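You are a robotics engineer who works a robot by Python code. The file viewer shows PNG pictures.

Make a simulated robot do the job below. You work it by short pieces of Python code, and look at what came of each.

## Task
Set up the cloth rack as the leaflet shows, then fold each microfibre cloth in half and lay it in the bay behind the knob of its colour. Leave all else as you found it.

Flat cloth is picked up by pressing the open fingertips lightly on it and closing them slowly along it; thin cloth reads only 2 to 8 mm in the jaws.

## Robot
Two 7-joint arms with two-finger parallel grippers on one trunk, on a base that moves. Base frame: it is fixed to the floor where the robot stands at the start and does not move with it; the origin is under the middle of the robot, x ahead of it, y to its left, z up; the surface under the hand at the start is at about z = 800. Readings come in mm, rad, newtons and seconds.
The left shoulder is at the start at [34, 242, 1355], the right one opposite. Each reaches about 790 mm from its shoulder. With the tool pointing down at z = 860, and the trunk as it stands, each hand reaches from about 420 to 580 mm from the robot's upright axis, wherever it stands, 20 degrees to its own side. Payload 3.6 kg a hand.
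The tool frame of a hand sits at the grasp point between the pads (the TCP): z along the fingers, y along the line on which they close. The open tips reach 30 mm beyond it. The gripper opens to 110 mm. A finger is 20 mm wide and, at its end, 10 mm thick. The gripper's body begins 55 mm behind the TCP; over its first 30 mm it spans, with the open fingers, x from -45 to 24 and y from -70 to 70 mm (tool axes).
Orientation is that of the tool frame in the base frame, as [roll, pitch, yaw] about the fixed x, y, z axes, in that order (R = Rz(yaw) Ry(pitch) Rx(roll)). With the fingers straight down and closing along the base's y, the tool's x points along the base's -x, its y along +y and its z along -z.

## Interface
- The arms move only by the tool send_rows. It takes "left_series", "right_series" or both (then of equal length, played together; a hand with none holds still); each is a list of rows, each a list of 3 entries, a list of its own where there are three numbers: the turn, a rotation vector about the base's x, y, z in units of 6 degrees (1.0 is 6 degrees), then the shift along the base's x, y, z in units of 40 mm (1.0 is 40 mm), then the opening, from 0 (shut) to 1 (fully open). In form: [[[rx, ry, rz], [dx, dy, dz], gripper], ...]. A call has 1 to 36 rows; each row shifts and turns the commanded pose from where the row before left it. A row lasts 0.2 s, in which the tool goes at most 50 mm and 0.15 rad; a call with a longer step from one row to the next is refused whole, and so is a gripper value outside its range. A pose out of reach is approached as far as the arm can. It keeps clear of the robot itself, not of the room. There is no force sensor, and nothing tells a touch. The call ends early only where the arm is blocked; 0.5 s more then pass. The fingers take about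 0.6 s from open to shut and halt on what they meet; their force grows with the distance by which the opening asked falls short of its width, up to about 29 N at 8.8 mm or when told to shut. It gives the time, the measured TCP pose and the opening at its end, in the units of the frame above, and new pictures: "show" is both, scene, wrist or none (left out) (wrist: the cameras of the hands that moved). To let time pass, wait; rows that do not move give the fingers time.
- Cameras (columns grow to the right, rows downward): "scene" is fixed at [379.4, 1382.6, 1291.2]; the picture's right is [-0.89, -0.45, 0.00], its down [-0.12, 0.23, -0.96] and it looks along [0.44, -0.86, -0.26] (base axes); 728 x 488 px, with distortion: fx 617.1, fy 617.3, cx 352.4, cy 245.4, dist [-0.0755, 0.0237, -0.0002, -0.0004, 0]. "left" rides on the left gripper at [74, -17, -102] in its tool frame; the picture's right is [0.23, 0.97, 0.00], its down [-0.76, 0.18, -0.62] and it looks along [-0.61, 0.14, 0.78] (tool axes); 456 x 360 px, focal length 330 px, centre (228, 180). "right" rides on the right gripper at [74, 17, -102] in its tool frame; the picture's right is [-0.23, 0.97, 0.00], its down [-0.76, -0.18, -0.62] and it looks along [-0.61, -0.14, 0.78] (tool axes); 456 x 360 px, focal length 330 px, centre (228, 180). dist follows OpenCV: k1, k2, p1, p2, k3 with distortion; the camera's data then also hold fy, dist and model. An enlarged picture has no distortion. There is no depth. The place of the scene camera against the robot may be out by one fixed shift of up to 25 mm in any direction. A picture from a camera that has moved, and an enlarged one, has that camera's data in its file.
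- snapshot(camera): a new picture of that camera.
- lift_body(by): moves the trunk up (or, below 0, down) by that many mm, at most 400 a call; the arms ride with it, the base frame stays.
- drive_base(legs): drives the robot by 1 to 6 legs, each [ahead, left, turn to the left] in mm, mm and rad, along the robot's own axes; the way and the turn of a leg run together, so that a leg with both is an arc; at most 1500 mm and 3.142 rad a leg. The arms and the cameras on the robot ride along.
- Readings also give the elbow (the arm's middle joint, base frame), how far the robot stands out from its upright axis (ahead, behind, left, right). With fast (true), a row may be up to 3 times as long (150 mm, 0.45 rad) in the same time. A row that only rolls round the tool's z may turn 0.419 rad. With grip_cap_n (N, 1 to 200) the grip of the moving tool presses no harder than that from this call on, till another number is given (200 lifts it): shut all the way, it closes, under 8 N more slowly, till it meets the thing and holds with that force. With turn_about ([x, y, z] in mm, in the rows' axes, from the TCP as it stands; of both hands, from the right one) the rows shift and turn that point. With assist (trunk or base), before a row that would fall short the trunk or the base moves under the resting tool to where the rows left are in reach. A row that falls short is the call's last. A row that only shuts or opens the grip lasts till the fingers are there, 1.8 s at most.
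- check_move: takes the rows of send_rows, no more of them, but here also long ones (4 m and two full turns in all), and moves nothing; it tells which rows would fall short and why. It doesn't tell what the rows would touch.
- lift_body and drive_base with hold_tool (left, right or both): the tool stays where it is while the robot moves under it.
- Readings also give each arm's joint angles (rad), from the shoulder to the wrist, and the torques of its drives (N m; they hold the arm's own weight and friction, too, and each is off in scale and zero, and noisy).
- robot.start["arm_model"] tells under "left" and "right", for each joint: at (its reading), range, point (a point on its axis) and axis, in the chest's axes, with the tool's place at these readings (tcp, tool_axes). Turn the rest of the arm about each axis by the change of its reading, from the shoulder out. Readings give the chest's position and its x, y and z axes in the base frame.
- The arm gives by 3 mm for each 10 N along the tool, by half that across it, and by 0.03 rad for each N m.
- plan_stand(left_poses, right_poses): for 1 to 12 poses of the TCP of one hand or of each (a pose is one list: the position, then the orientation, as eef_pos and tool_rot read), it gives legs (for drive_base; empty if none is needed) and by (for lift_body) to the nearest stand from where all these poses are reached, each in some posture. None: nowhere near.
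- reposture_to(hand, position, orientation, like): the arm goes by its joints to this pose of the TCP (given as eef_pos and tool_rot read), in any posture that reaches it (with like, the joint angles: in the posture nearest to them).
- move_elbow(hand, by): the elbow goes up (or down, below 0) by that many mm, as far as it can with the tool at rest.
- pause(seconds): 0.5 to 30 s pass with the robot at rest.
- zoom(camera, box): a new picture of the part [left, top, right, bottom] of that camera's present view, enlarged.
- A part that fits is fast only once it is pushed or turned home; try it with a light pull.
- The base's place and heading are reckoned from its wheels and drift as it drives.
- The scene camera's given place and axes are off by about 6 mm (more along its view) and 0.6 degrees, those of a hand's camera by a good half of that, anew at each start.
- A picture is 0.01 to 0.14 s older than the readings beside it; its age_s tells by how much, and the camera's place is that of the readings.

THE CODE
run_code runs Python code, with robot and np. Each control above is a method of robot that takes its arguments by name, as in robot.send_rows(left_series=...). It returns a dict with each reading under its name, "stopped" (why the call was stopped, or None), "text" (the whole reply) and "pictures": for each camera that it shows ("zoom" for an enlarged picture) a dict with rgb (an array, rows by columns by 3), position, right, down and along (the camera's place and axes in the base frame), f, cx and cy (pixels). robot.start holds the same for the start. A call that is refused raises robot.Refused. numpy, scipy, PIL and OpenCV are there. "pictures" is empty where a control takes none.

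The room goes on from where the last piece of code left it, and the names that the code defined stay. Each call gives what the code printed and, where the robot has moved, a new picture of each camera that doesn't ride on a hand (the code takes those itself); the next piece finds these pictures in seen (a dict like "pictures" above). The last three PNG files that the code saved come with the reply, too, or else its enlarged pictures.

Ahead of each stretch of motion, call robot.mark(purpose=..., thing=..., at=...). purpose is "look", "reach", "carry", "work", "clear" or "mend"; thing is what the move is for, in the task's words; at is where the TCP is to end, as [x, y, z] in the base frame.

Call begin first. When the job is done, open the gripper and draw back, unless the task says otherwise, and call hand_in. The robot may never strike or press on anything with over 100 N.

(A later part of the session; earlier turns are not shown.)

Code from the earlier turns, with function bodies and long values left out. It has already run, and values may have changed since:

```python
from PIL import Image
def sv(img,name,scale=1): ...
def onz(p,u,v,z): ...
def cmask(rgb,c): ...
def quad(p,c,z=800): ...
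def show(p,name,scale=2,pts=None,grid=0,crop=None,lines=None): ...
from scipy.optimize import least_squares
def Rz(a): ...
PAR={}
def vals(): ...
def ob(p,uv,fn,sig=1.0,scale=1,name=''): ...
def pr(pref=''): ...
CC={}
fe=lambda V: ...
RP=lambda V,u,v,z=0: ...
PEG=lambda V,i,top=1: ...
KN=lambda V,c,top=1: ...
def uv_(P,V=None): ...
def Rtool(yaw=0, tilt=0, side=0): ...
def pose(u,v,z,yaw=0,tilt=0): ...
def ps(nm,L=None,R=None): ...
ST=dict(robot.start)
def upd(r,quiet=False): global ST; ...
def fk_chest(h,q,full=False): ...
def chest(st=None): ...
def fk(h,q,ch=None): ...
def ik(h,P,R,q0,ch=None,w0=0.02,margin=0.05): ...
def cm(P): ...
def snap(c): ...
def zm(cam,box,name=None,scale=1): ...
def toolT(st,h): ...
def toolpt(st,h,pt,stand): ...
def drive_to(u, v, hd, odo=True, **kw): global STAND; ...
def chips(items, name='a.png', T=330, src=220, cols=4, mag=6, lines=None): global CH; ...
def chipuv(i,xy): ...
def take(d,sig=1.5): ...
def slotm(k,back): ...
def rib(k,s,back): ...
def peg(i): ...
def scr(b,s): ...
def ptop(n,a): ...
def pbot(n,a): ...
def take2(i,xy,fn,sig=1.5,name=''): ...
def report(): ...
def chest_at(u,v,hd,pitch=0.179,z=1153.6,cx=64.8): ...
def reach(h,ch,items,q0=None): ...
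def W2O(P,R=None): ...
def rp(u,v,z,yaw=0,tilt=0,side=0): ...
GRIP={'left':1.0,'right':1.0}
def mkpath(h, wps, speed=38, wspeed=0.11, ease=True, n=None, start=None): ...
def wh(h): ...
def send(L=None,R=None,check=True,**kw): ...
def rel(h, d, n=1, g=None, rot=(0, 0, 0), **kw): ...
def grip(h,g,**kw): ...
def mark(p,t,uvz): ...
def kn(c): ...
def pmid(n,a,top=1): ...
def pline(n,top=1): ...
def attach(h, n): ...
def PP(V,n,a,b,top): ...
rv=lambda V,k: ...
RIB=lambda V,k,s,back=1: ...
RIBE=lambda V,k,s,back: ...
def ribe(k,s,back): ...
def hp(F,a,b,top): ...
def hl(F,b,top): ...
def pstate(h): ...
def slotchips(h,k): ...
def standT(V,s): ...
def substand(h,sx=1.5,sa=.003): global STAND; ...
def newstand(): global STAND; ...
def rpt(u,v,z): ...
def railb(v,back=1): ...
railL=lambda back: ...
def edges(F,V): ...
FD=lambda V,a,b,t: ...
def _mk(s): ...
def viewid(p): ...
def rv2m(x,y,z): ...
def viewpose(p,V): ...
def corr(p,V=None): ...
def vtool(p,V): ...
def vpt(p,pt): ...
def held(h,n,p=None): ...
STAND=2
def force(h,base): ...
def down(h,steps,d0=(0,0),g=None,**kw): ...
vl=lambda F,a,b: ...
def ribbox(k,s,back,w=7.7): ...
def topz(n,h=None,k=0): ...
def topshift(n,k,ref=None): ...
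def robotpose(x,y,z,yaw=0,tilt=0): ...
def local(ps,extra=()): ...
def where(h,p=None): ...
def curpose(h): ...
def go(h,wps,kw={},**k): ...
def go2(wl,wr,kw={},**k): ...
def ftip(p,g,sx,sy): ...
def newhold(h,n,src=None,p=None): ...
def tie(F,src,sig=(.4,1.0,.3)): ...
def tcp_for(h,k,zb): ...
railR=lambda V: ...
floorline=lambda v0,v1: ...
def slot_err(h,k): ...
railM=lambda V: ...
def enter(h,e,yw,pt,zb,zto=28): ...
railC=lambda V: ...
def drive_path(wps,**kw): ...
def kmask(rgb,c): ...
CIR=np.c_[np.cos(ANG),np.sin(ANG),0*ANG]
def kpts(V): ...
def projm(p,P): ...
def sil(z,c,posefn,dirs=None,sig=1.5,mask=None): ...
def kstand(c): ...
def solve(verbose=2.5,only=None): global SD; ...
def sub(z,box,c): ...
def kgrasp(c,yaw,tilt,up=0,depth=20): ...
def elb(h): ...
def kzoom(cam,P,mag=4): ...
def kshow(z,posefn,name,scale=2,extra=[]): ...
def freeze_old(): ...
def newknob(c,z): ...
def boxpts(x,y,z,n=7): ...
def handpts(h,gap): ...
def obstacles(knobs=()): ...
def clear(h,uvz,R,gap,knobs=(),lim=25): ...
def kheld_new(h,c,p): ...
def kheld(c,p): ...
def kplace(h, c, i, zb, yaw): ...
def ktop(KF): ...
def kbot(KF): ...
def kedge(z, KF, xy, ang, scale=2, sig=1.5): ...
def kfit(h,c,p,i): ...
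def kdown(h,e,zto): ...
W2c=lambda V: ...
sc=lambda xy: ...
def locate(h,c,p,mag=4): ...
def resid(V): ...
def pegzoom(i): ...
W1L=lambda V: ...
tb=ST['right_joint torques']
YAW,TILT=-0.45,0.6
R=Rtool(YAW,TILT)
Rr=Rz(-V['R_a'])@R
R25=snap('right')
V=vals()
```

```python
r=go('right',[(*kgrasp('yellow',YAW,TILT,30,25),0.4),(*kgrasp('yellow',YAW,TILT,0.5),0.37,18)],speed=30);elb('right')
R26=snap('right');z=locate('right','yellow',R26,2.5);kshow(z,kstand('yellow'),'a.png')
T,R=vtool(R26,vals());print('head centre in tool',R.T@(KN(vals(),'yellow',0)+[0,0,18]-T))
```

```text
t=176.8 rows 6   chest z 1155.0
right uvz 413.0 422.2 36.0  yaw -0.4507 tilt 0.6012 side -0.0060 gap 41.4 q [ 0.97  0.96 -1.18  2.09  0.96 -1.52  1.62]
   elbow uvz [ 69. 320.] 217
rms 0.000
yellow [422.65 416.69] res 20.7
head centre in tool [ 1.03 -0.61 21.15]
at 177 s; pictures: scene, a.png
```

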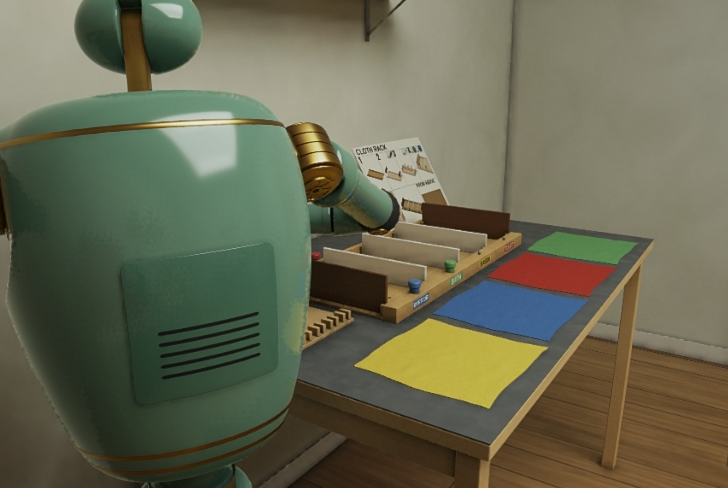

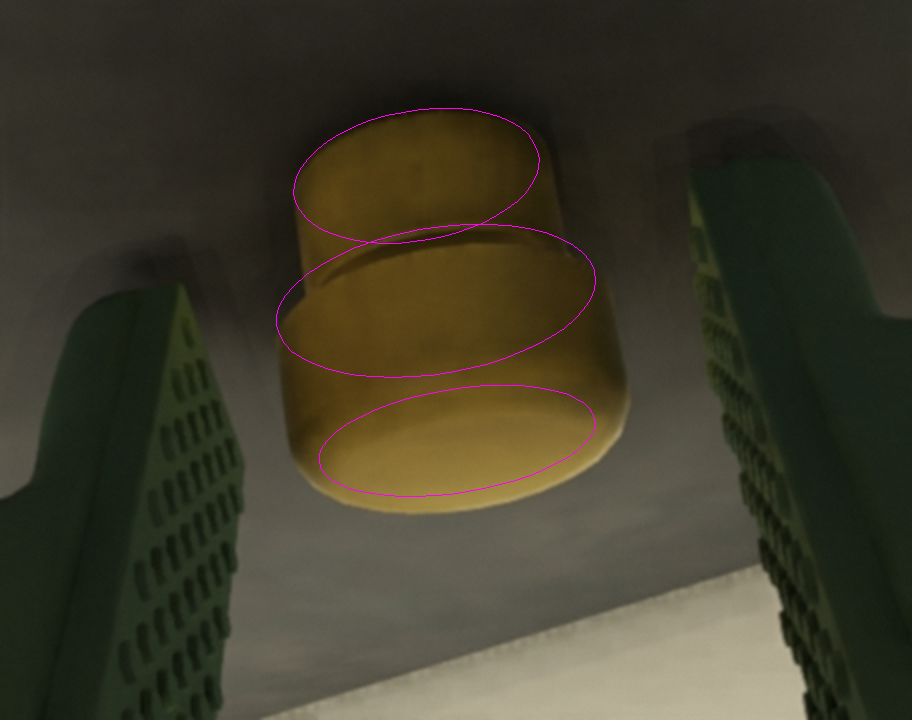

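```python
r=grip('right',0.0)
R27=snap('right');kheld_new('right','yellow',R27);pr('Gyellow')
YAW2=-1.5
robot.mark(purpose='carry',thing='yellow knob',at=[float(x) for x in kplace('right','yellow',2,0,YAW2)[0]])
r=go('right',[(*rp(408,422,115,YAW,TILT),0),(*rp(350,320,165,-.7,TILT),0),(*rp(150,70,165,-1.25,TILT),0),(*rp(25,-60,135,-1.48,TILT),0),(*kplace('right','yellow',2,24,YAW2),0)],speed=42);elb('right')
R28=snap('right');KF=kheld('yellow',R28);V=vals()
chips([('right','peg2',peg(2)),('scene','peg2',peg(2)),('scene','knob',kbot(KF))],'b.png',T=440)
zk=kzoom('right',KF(V)[0]+[0,0,5],2.5);kshow(zk,KF,'c.png')
```

```text
t=177.7 rows 1   chest z 1155.0
right uvz 412.6 421.7 36.0  yaw -0.4504 tilt 0.6016 side -0.0071 gap 26.2 q [ 0.96  0.96 -1.18  2.09  0.96 -1.52  1.62]
Gyellow_x=0.9316±0; Gyellow_y=0±0; Gyellow_z=21.2±0.0; Gyellow_p=-0.6016±0; Gyellow_r=0±0
t=182.5 rows 21   chest z 1154.7
right uvz 14.9 -73.0 92.5  yaw -1.4998 tilt 0.6001 side -0.0016 gap 26.2 q [ 0.95  1.54 -1.21  0.81  1.81 -0.8   0.66]
   elbow uvz [-66. 301.] 332
at 182 s; pictures: scene, b.png, c.png
```

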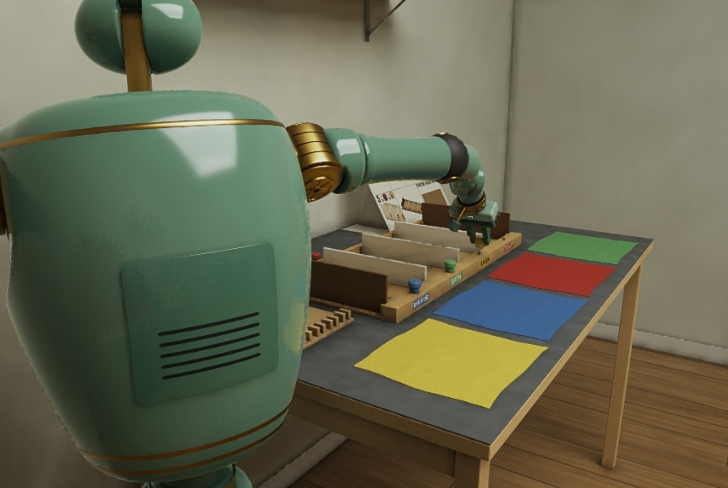

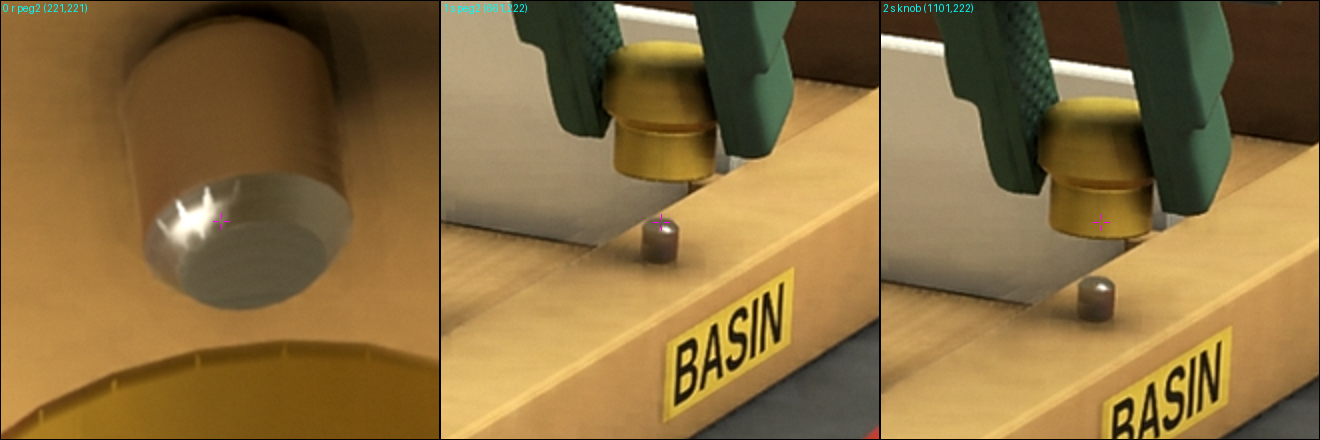

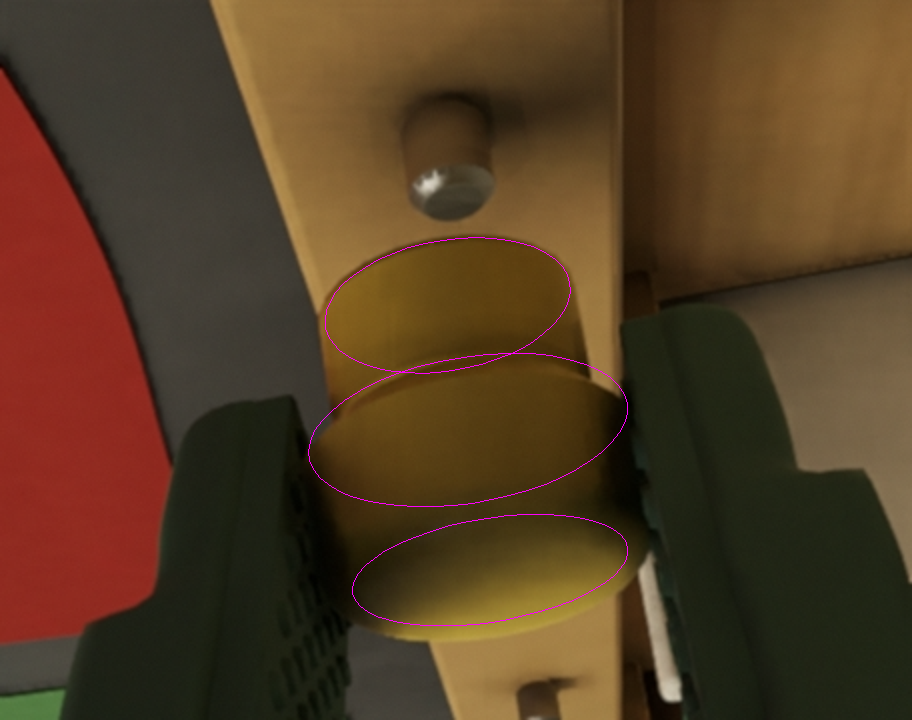

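```python
freeze_old();PAR['K_h'][0]=25.6
take({0:(252,266)},2);take2(2,(1102,223.5),kbot(KF),1.5)
kedge(zk,KF,(470,235),265);kedge(zk,KF,(440,641),88,sig=3);kedge(zk,KF,(320,325),176,sig=2);kedge(zk,KF,(574,290),-8,sig=2)
railF=lambda u:(lambda V:(RP(V,u,-60,V['R_hr']),RP(V,u,-200,V['R_hr'])))
for xy in((212,0),(300,270),(450,705)):ob(zk,xy,railF(0.3),1.5,2)
for xy in((623,20),(622,250)):ob(zk,xy,railF(33.7),1.5,2)
e=kfit('right','yellow',R28,2);print(ST['right_eef_pos'],W2O(vtool(R28,vals())[0]))
tb=ST['right_joint torques']
robot.mark(purpose='work',thing='yellow knob',at=[float(x) for x in kplace('right','yellow',2,0,YAW2)[0]])
r=kdown('right',e,6.0);force('right',tb)
zs=pegzoom(2);show(corr(zs),'a.png',1.3,pts=[PEG(vals(),2,0),PEG(vals(),2,1)])
```

```text
rms 0.531
peg minus knob underside (u,v,z) [  1.86  -3.96 -21.83] knob axis [ -0.     0.05 100.  ] view [-0.45, 2.64, -0.31]
Gyellow_x=0.7187±0.48; Gyellow_y=-0.07556±0.28; Gyellow_z=21.6±0.8; Gyellow_p=-0.5994±0.01; Gyellow_r=-0.001207±0.005
[792.4, -118.4, 891.9] [ 792.94 -115.15  891.5 ]
t=183.8 rows 6   chest z 1154.8
right uvz 17.8 -78.3 79.2  yaw -1.4977 tilt 0.6030 side -0.0019 gap 26.2 q [ 0.95  1.49 -1.2   0.72  1.83 -0.78  0.6 ]
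   push (u,v,z) N [ 0.1 -1.5 -4.7] dtau [-0.9  -1.81 -1.33  0.67  0.07 -0.17  0.07]
at 184 s; pictures: scene, a.png
```

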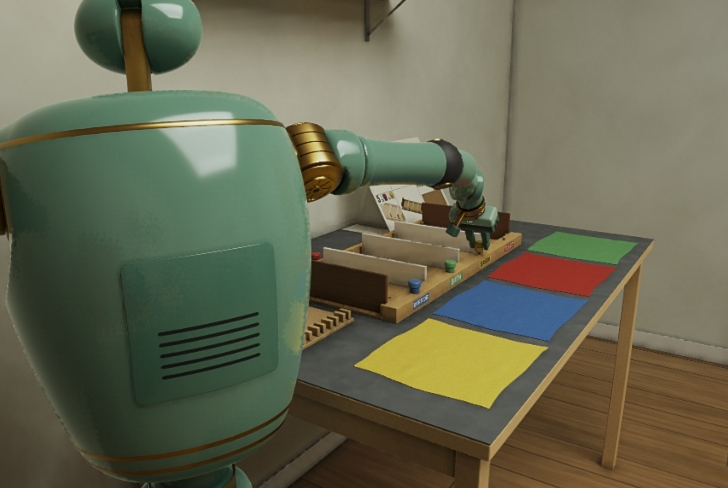

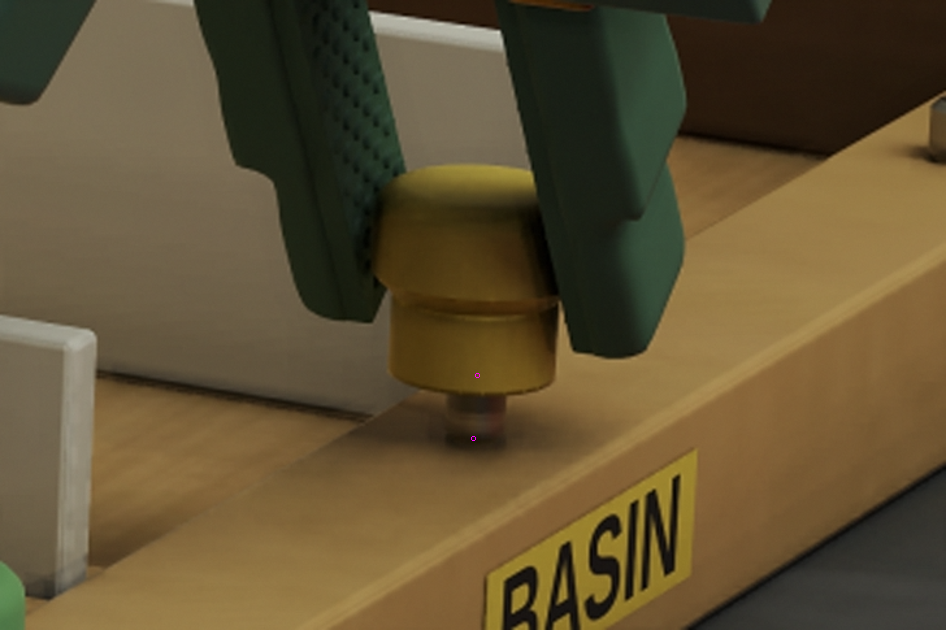

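```python
r=rel('right',[-1.1,0,-1],2);force('right',tb)
zs=pegzoom(2);show(corr(zs),'a.png',1.3,pts=[PEG(vals(),2,0),PEG(vals(),2,1)])
```

```text
t=184.3 rows 2   chest z 1154.8
right uvz 17.7 -78.3 79.1  yaw -1.4994 tilt 0.6048 side 0.0018 gap 26.2 q [ 0.94  1.49 -1.2   0.72  1.83 -0.78  0.6 ]
   push (u,v,z) N [-1.3 -3.2 -7.9] dtau [-2.28 -2.19 -1.72  0.33 -0.1  -0.39  0.  ]
at 184 s; pictures: scene, a.png
```

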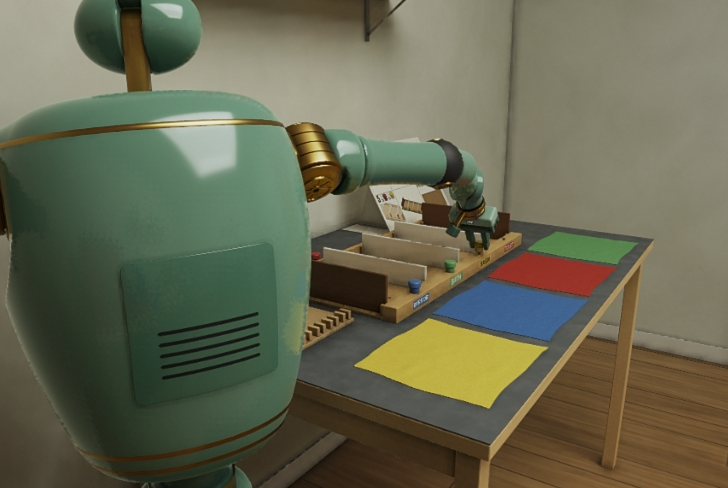

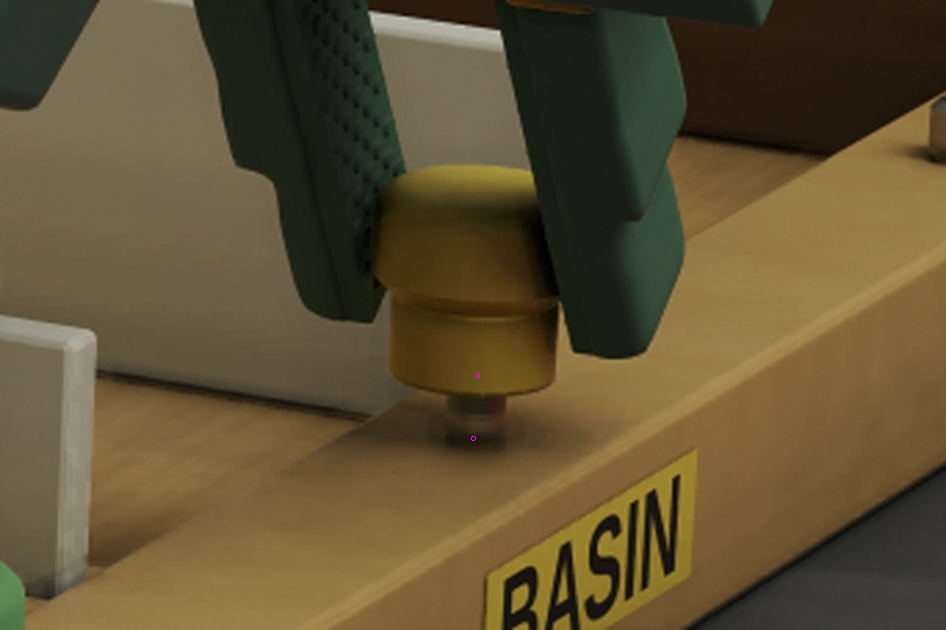

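```python
R29=snap('right');KF=kheld('yellow',R29);V=vals()
zk=kzoom('right',KF(V)[0]+[0,0,-3],5)
circ=lambda P,r:list(P+CIR*r)+[P+CIR[0]*r]
t=zk['rgb'].astype(float);zz=dict(zk);zz['rgb']=np.clip(t*2.0,0,255)
kshow(zz,KF,'a.png',2.5,extra=[circ(PEG(V,2,0),4)]);show(zz,'b.png',2.5)
```

```text
at 184 s; pictures: a.png, b.png
```

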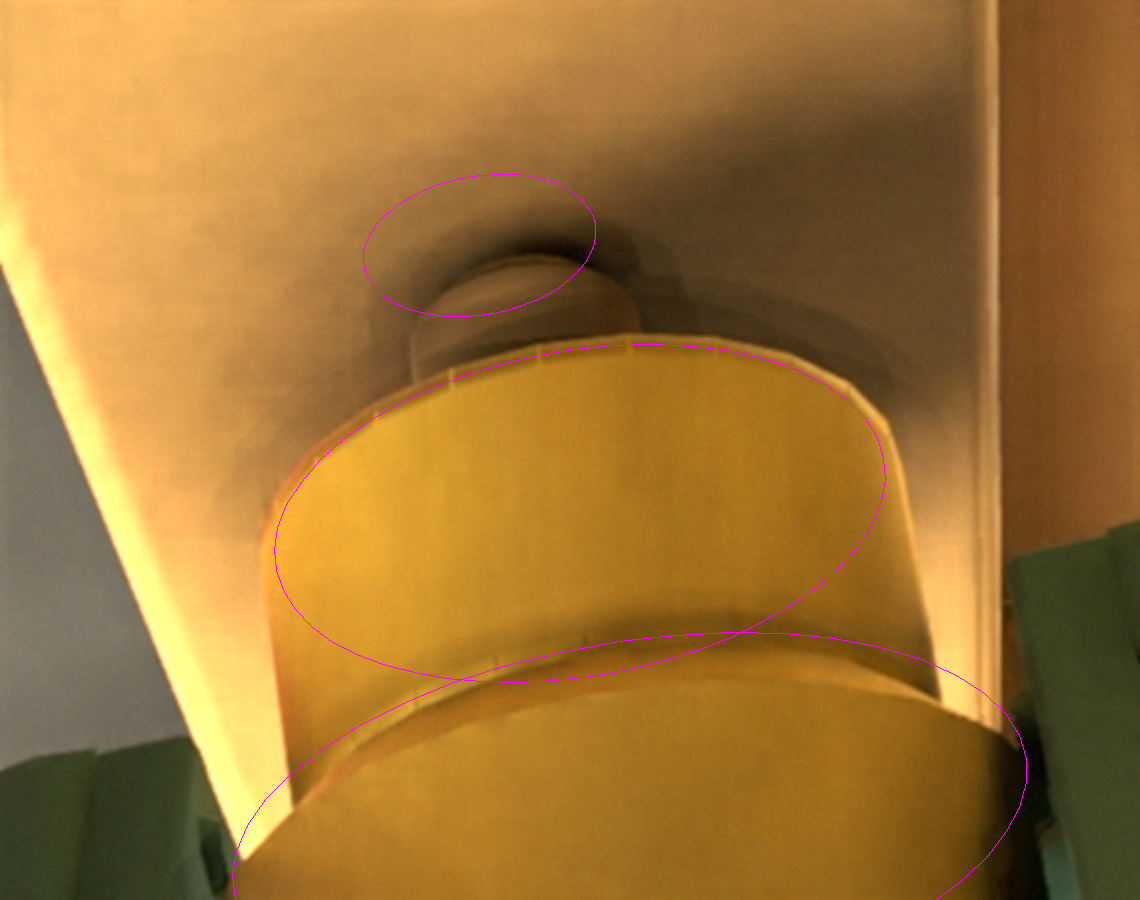

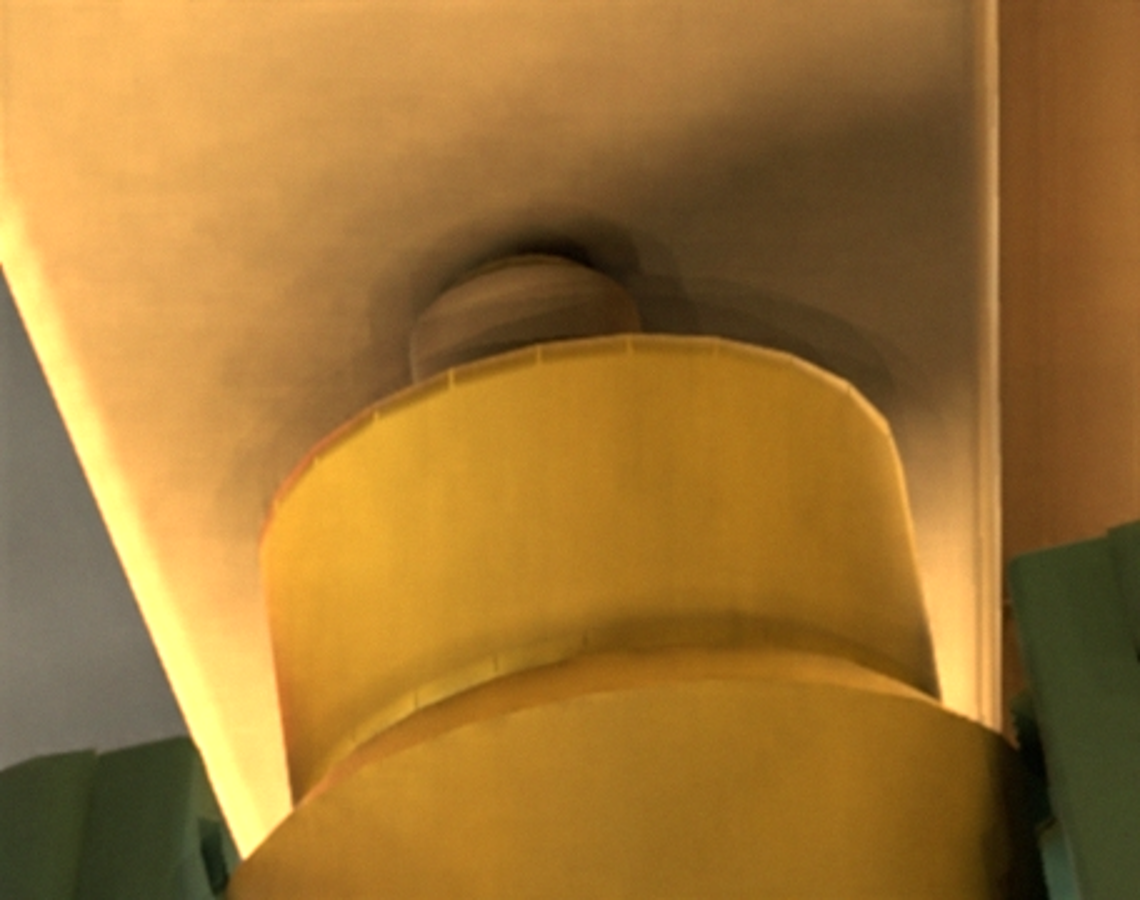

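```python
def circfit(z,pts,r,zc,scale,P0):
    c=corr(z);uv=[((np.array(xy,float)+.5)/scale-.5,np.array([np.cos(np.radians(a)),np.sin(np.radians(a))])) for xy,a in pts]
    def f(x):
        Q=projm(c,np.array([x[0],x[1],zc])+CIR*r);return [(Q@d).max()-p@d for p,d in uv]
    s=least_squares(f,P0[:2]);return s.x,s.fun
V=vals();zr=V['zt']+V['R_hr']
for dz in(0,1):
    a,ra=circfit(zk,[((535,254),270),((409,350),180),((640,320),0)],4.0,zr+dz,2.5,PEG(V,2,0))
    b,rb=circfit(zk,[((640,334),270),((260,555),180),((899,470),0)],11.0,zr+8.8+dz,2.5,PEG(V,2,0))
    print('peg minus knob',uv_(a)-uv_(b),ra,rb)
```

```text
peg minus knob [-0.81 -1.05] [ 0.1  -1.12 -1.14] [ 0.09 -0.39 -0.4 ]
peg minus knob [-0.79 -1.07] [ 0.05 -0.59 -0.6 ] [-0.29  1.16  1.2 ]
at 184 s; pictures: none, as the robot has not moved
```

```python
Rs,_=standT(vals(),STAND);M=Rs.T@Rz(PAR['R_a'][0])
mk=lambda ds,h='right':[[[0.,0.,0.],[float(x) for x in M@np.array(d,float)/40],GRIP[h]] for d in ds]
r=send(R=mk([(0,0,3),(0.2,-0.6,1.5),(0,0,0),(0,0,-2.5),(0,0,-2.5)]));force('right',tb)
zs=pegzoom(2);show(corr(zs),'a.png',1.3,pts=[PEG(vals(),2,0),PEG(vals(),2,1)])
```

```text
t=185.6 rows 5   chest z 1154.7
right uvz 17.3 -78.7 75.8  yaw -1.4965 tilt 0.5992 side 0.0006 gap 26.2 q [ 0.94  1.48 -1.2   0.71  1.84 -0.78  0.59]
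   push (u,v,z) N [-0.9 -0.3  0.5] dtau [ 0.09  0.84 -0.32 -0.21 -0.17 -0.02 -0.02]
at 186 s; pictures: scene, a.png
```

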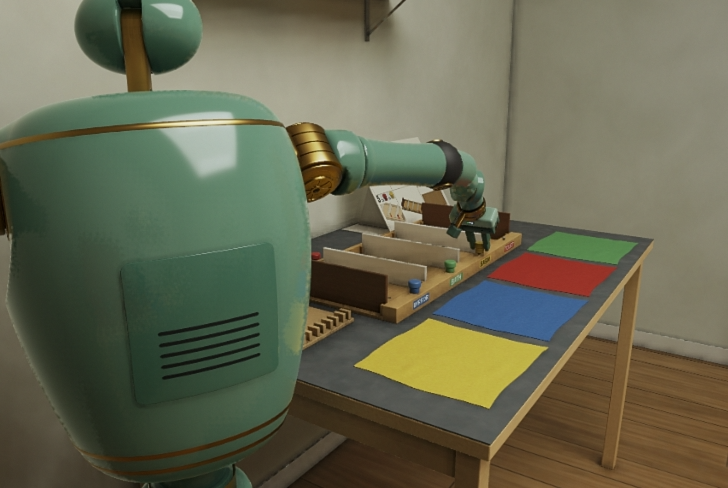

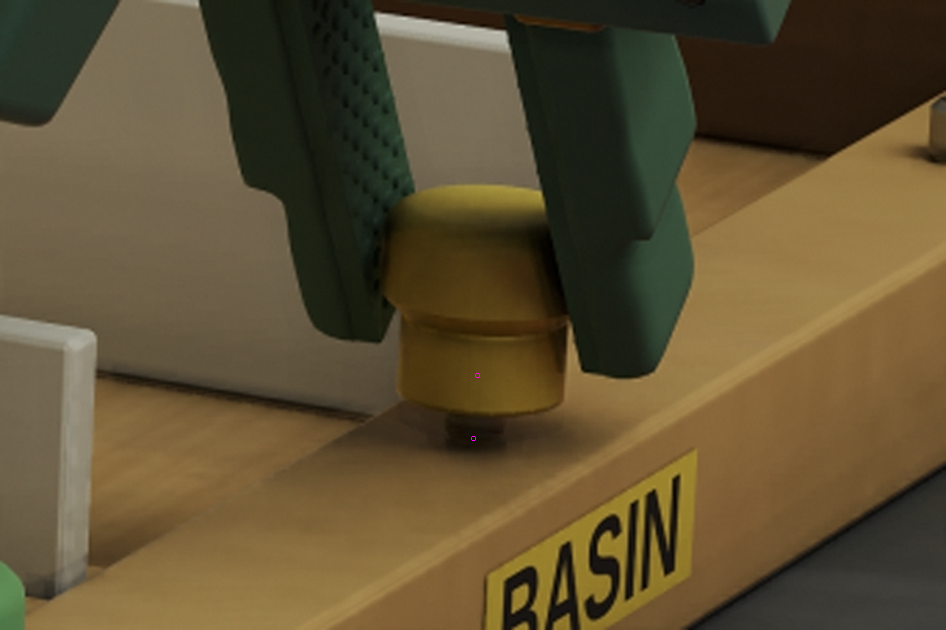

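```python
r=down('right',[4,4,3,3,0]);force('right',tb);z1=pegzoom(2)
r=down('right',[-4,-4,-2.5,0]);force('right',tb);z2=pegzoom(2)
sv(np.hstack([z1['rgb'],z2['rgb']]),'a.png',1)
```

```text
t=186.7 rows 5   chest z 1152.1
right uvz 17.7 -77.4 69.7  yaw -1.4996 tilt 0.6097 side -0.0015 gap 26.2 q [ 0.93  1.46 -1.2   0.69  1.84 -0.75  0.58]
   push (u,v,z) N [ -1.7  -6.3 -19.7] dtau [-5.41 -6.38 -5.08  0.79  0.39 -0.9   0.16]
t=187.6 rows 4   chest z 1153.3
right uvz 16.7 -77.7 70.6  yaw -1.4962 tilt 0.5963 side -0.0022 gap 26.2 q [ 0.93  1.47 -1.19  0.7   1.84 -0.77  0.59]
   push (u,v,z) N [0.5 0.9 7.5] dtau [ 2.41  2.81  1.55 -0.66 -0.15  0.5  -0.12]
at 188 s; pictures: scene, a.png
```

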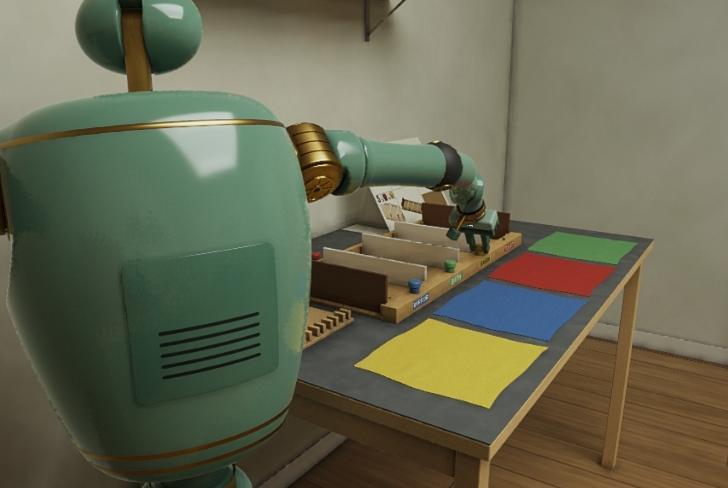

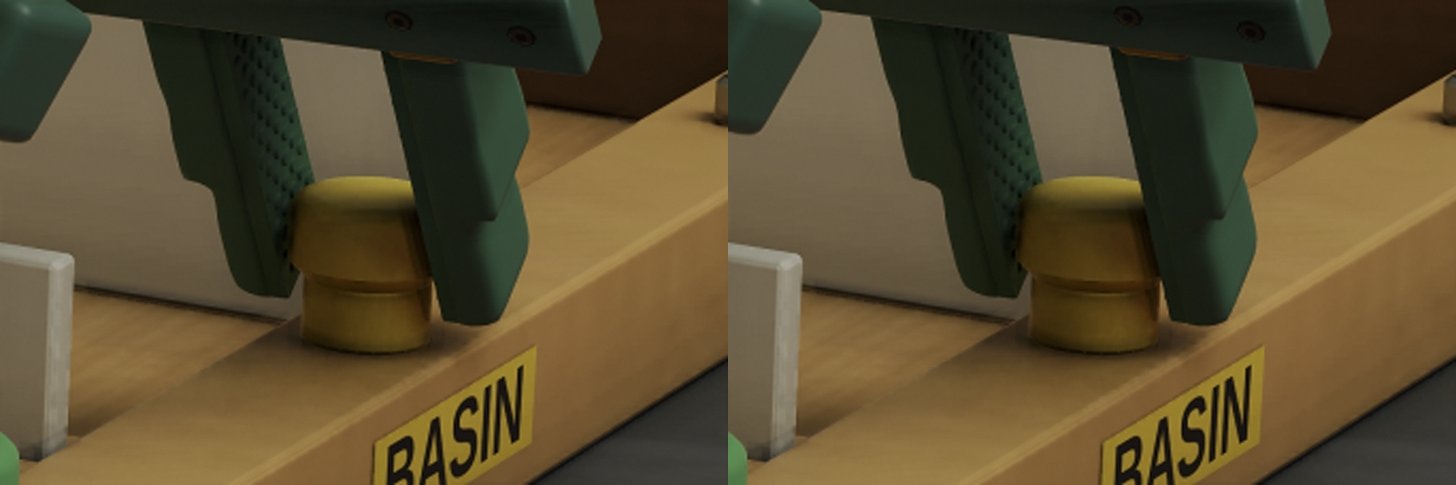

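```python
import inspect
print(where('right'))
```

```text
(array([ 16.69, -77.73,  70.59]), array([-1.5,  0.6, -0. ]))
at 188 s; pictures: none, as the robot has not moved
```

```python
V=vals();print(uv_(KN(V,'red')), [k for k in PAR if k.startswith('K')])
print(ST['robot x, y, heading'],ST['chest position'],elb('right'))
p=snap('scene');show(p,'a.png',2)
```

```text
[394.88 117.74] ['K_h', 'Kblue_x', 'Kblue_y', 'Kyellow_x', 'Kyellow_y', 'Kgreen_x', 'Kgreen_y', 'Kred_x', 'Kred_y', 'K_r1', 'K_r2', 'K_h1', 'K_b']
   elbow uvz [-50. 300.] 317
[943.1, 797.2, -0.543] [1000.2, 762.6, 1153.3] None
at 188 s; pictures: a.png
```

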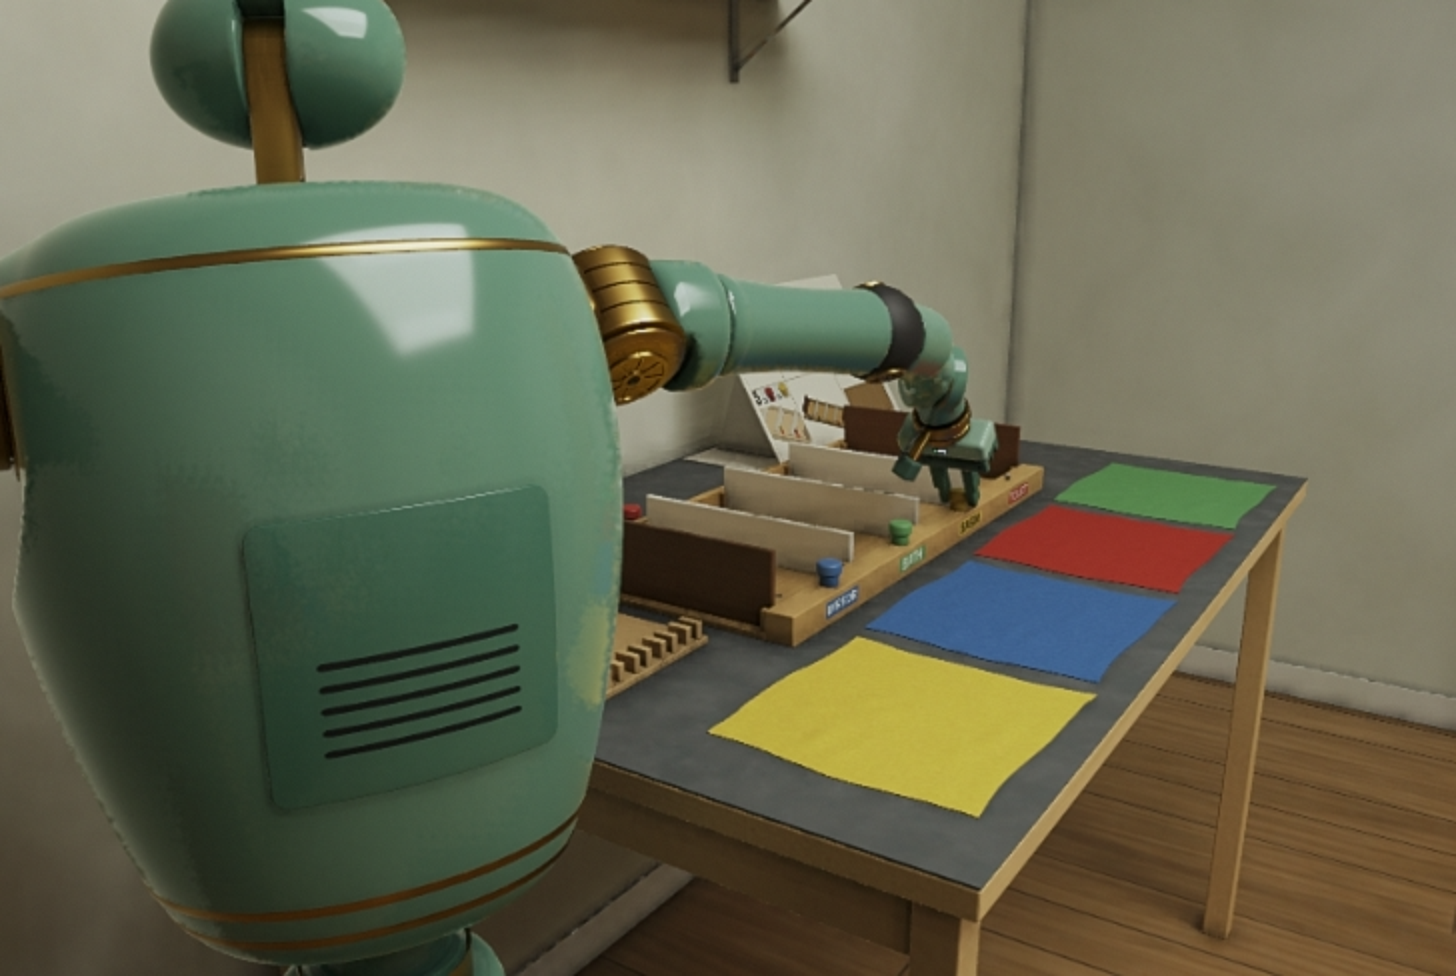

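```python
ch=chest_at(47.3,853.6,-0.416)
print(ch[0], ST['chest position'])
for yaw,t in[(-1.0,.4),(-1.1,.4),(-1.1,.3),(-1.2,.5),(-1.1,.55),(-1.3,.4)]:
    R=Rtool(yaw,t);P=KN(V,'red',0)+[0,0,18]-20*R[:,2];u=uv_(P);z=P[2]-V['zt']
    print(yaw,t,u,z,clear('right',np.array([*u,z]),R,45))
    reach('right',ch,{'red':(*u,z,yaw,t)})
print({k:np.round(PAR[k][0],3) for k in PAR if k.startswith('G')})
```

```text
[ 998.48  764.89 1153.6 ] [1000.2, 762.6, 1153.3]
-1.0 0.4 [390.67 124.29] 36.42121988005772 ['fingers-rail_b 17', 'fingers-table 5']
red      dist 543 err 0.0 0.000 [ 1.31  0.99 -1.3   1.1   1.47 -1.26  1.13] elbow [ 93. 302.] 1074
-1.1 0.4 [391.35 124.68] 36.42121988005772 ['fingers-rail_b 17', 'fingers-table 5']
red      dist 544 err 0.0 0.000 [ 1.32  0.97 -1.31  1.09  1.45 -1.3   1.26] elbow [ 99. 304.] 1073
-1.1 0.3 [392.2  123.01] 37.10672978251216 ['fingers-rail_b 19', 'fingers-table 5']
red      dist 561 err 0.0 0.000 [ 1.37  0.91 -1.34  0.95  1.6  -1.36  1.16] elbow [118. 308.] 1078
-1.2 0.5 [391.4  126.68] 35.551651237807505 ['body-panel1 16', 'fingers-rail_b 17', 'fingers-table 4']
red      dist 531 err 0.0 0.000 [ 1.27  0.98 -1.28  1.18  1.28 -1.31  1.49] elbow [ 92. 304.] 1066
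-1.1 0.55 [390.14 127.06] 35.05049044119016 ['body-panel1 16', 'fingers-rail_b 15', 'fingers-table 4']
red      dist 521 err 0.0 0.000 [ 1.21  1.02 -1.24  1.25  1.2  -1.23  1.41] elbow [ 77. 302.] 1063
-1.3 0.4 [392.79 125.24] 36.42121988005772 ['body-panel1 20', 'fingers-rail_b 18', 'fingers-table 5']
red      dist 549 err 0.0 0.000 [ 1.34  0.92 -1.34  1.05  1.44 -1.38  1.5 ] elbow [113. 308.] 1073
{'Ggreen_x': np.float64(1.514), 'Ggreen_y': np.float64(-0.173), 'Ggreen_z': np.float64(19.141), 'Ggreen_p': np.float64(-0.118), 'Ggreen_r': np.float64(0.001), 'Gblue_x': np.float64(0.628), 'Gblue_y': np.float64(-0.031), 'Gblue_z': np.float64(19.633), 'Gblue_p': np.float64(-0.122), 'Gblue_r': np.float64(0.0), 'Gyellow_x': np.float64(0.719), 'Gyellow_y': np.float64(-0.076), 'Gyellow_z': np.float64(21.635), 'Gyellow_p': np.float64(-0.599), 'Gyellow_r': np.float64(-0.001)}
at 188 s; pictures: none, as the robot has not moved
```

```python
mark('clear','yellow knob',(16.7,-70,135))
down('right',[2.5]);grip('right',0.42)
V=vals()
P,R=kgrasp('red',-1.0,.35,up=50)
hov=[*uv_(KN(V,'red')),90]
print(hov)
P1,R1=rp(20,-66,125,-1.5,.6);P2,R2=rp(200,25,150,-1.25,.47);P3,R3=rp(375,125,125,-1.03,.36)
rows=mkpath('right',[(P1,R1,.42,25),(P2,R2,.42),(P3,R3,.42),(P,R,.42,22)],start=curpose('right'))
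robot.mark(purpose='reach',thing='red knob',at=[round(float(x),1) for x in kgrasp('red',-1.0,.35)[0]])
send(R=rows);elb('right')
p=snap('right');show(corr(p),'a.png',2,pts=[KN(V,'red',1),KN(V,'red',0)])
z=zm('scene',[400,200,540,294]);sv(z,'b.png') if False else Image.fromarray(z['rgb']).save('b.png')
```

```text
t=188.1 rows 1   chest z 1153.1
right uvz 16.6 -77.7 70.6  yaw -1.4976 tilt 0.5975 side 0.0006 gap 26.2 q [ 0.93  1.47 -1.19  0.69  1.85 -0.77  0.58]
t=188.9 rows 1   chest z 1153.0
right uvz 16.6 -78.5 69.2  yaw -1.4974 tilt 0.5992 side -0.0019 gap 46.4 q [ 0.93  1.47 -1.19  0.69  1.85 -0.77  0.58]
[np.float64(394.8782101957262), np.float64(117.73986231832957), 90]
t=192.6 rows 17   chest z 1156.2
right uvz 390.4 122.1 86.1  yaw -1.0032 tilt 0.3531 side -0.0003 gap 46.4 q [ 1.28  0.98 -1.06  1.11  1.51 -1.52  1.13]
   elbow uvz [ 94. 304.] 273
at 193 s; pictures: scene, a.png, b.png
```

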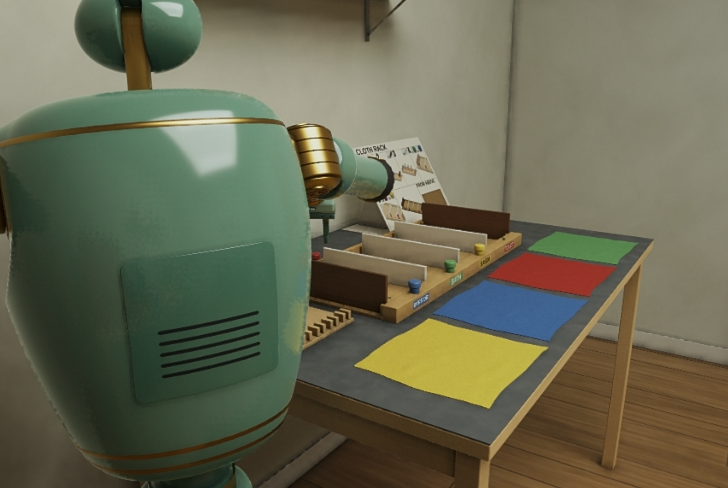

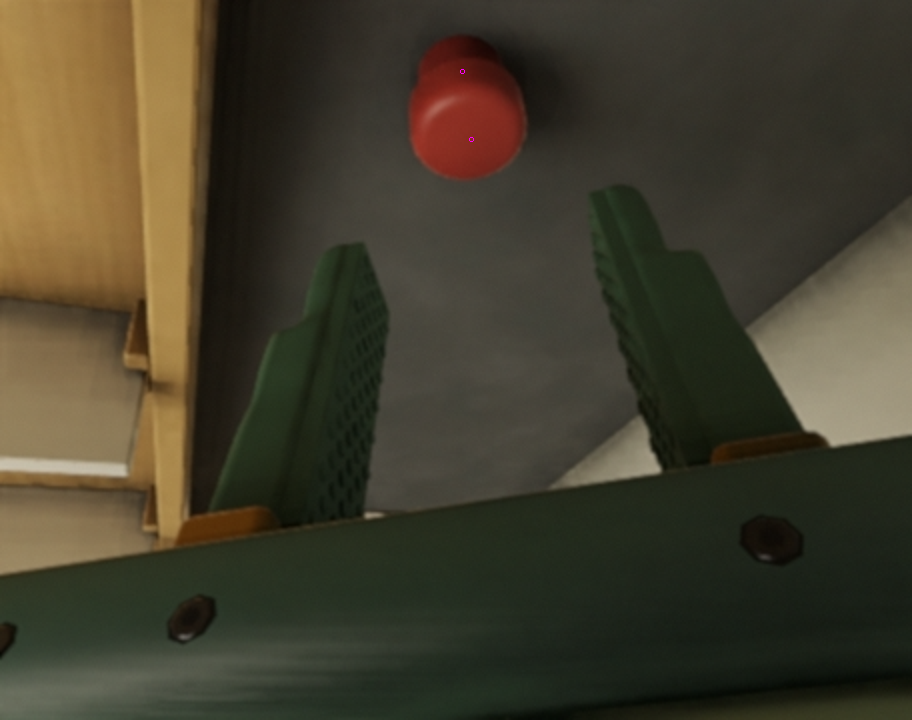

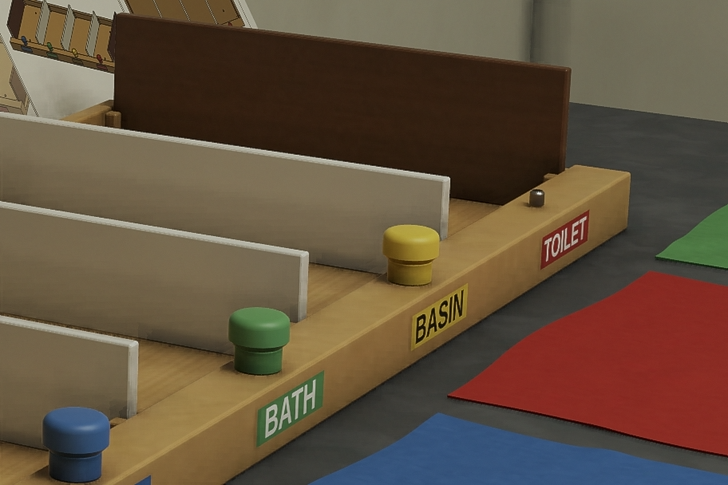

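```python
z=locate('right','red',p,mag=3)
kshow(z,kstand('red'),'a.png',2)
print(kgrasp('red',-1.0,.35)[0]-curpose('right')[0])
```

```text
rms 0.000
red [394.68 117.22] res 2.3
[  0.15   0.6  -48.45]
at 193 s; pictures: a.png
```

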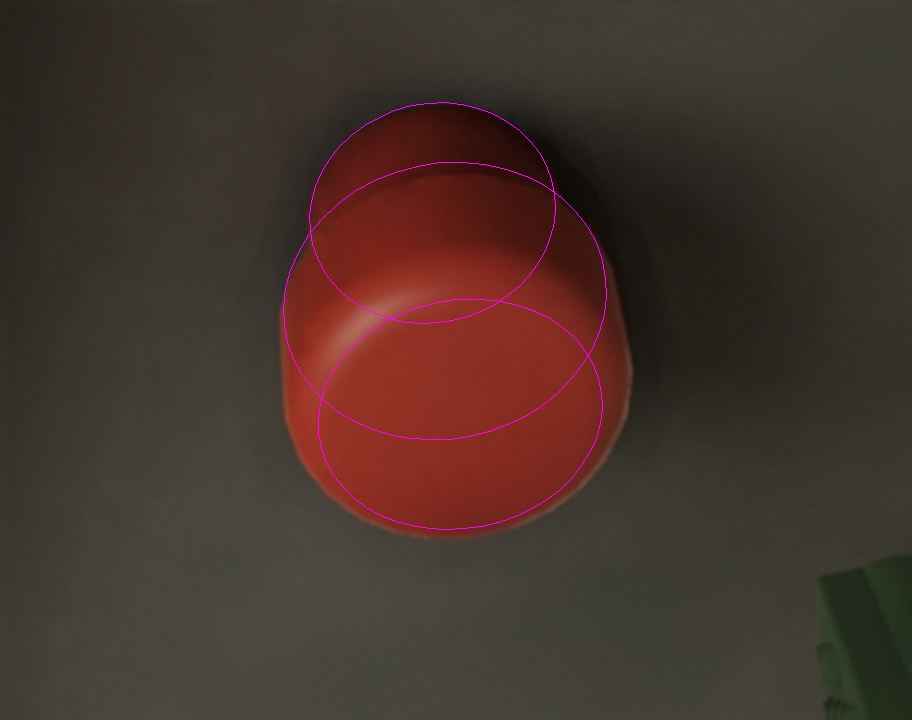

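```python
P,R=kgrasp('red',-1.0,.35)
go('right',[(P,R,.39,20)])
grip('right',0)
p=snap('right');kheld_new('right','red',p);pr('Gred')
kshow(p,kheld('red',p),'a.png',2)
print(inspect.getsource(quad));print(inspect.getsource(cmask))
V=vals()
for c in('yellow','blue','red','green'): print(c,[uv_(CC[c,i](V)).round(0).tolist() for i in range(4)])
sc=corr(snap('scene'));print('far leg foot',uv_(onz(sc,(609,467),0)),'wall corner',[uv_(onz(sc,q,0)) for q in((600,336),(727,358))])
```

```text
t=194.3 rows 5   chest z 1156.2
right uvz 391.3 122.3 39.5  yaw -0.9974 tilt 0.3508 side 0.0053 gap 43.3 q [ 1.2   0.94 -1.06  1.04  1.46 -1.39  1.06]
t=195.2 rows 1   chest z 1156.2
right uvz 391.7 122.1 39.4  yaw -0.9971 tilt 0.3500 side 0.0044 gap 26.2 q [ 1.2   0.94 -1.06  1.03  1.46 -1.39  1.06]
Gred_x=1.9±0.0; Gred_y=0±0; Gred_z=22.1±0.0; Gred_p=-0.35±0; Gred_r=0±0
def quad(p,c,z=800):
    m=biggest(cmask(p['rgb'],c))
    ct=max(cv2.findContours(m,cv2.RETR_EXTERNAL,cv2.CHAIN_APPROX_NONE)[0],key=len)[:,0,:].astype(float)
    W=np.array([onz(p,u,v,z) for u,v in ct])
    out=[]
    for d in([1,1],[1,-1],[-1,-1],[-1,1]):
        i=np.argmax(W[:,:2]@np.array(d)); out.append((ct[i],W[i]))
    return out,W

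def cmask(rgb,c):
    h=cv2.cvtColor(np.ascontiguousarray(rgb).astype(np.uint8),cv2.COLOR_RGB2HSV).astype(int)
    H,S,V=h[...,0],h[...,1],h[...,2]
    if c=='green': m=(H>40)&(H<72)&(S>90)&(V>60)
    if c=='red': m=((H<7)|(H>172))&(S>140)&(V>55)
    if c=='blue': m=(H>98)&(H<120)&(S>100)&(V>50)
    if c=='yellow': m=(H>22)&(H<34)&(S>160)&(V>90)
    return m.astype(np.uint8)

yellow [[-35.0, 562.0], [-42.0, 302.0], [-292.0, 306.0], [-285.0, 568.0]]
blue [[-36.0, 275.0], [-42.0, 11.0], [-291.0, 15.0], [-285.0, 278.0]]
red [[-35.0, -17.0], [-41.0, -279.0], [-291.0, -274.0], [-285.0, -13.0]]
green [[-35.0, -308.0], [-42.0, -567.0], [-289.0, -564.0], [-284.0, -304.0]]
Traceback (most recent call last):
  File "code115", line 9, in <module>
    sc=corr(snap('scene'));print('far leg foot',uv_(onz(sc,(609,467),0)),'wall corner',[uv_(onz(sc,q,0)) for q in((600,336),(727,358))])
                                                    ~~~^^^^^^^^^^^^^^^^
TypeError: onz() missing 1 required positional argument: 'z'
at 195 s; pictures: scene, a.png
```

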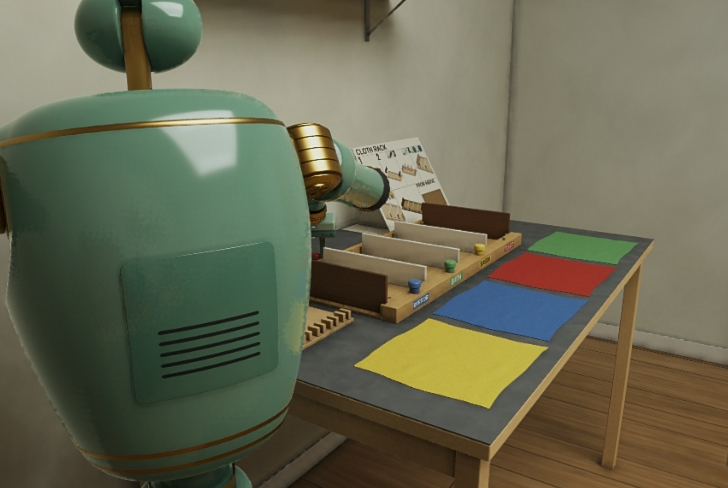

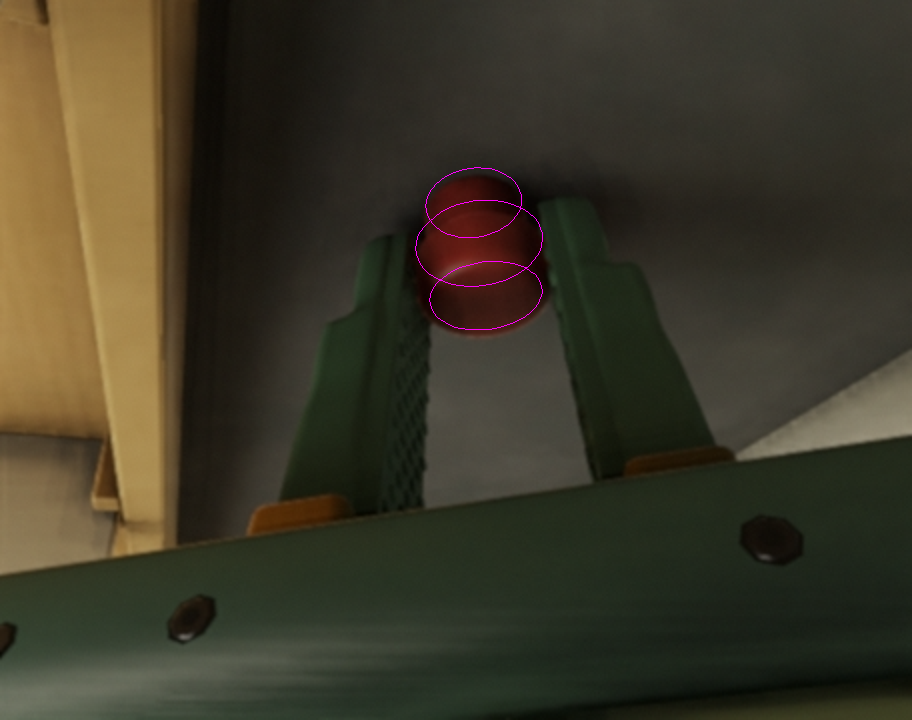

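```python
sc=corr(snap('scene'));print('far leg foot',uv_(onz(sc,609,467,0)),'wall base',[uv_(onz(sc,*q,0)) for q in((600,336),(727,358))])
for h in('left','right'):print(h,[np.round(j['range'],2) for j in robot.start['arm_model'][h]['joints']] if 'joints' in robot.start['arm_model'][h] else robot.start['arm_model'][h].keys())
print({k:v for k,v in ST.items() if 'stand' in k or 'out' in k})
```

```text
far leg foot [-286.47 -600.12] wall base [array([   11.55, -1712.69]), array([ -564.71, -1775.77])]
left dict_keys(['at', 'range', 'point', 'axis', 'slides', 'tcp', 'tool_axes'])
right dict_keys(['at', 'range', 'point', 'axis', 'slides', 'tcp', 'tool_axes'])
{'stands out': [640.0, 298.0, 591.0, 582.0], 'left hand out of reach, approached as far as the arm can': 'row 1', "left joints allow a turn about the tool's z of": [5.061, -2.443], "right joints allow a turn about the tool's z of": [1.92, -4.014]}
at 195 s; pictures: none, as the robot has not moved
```

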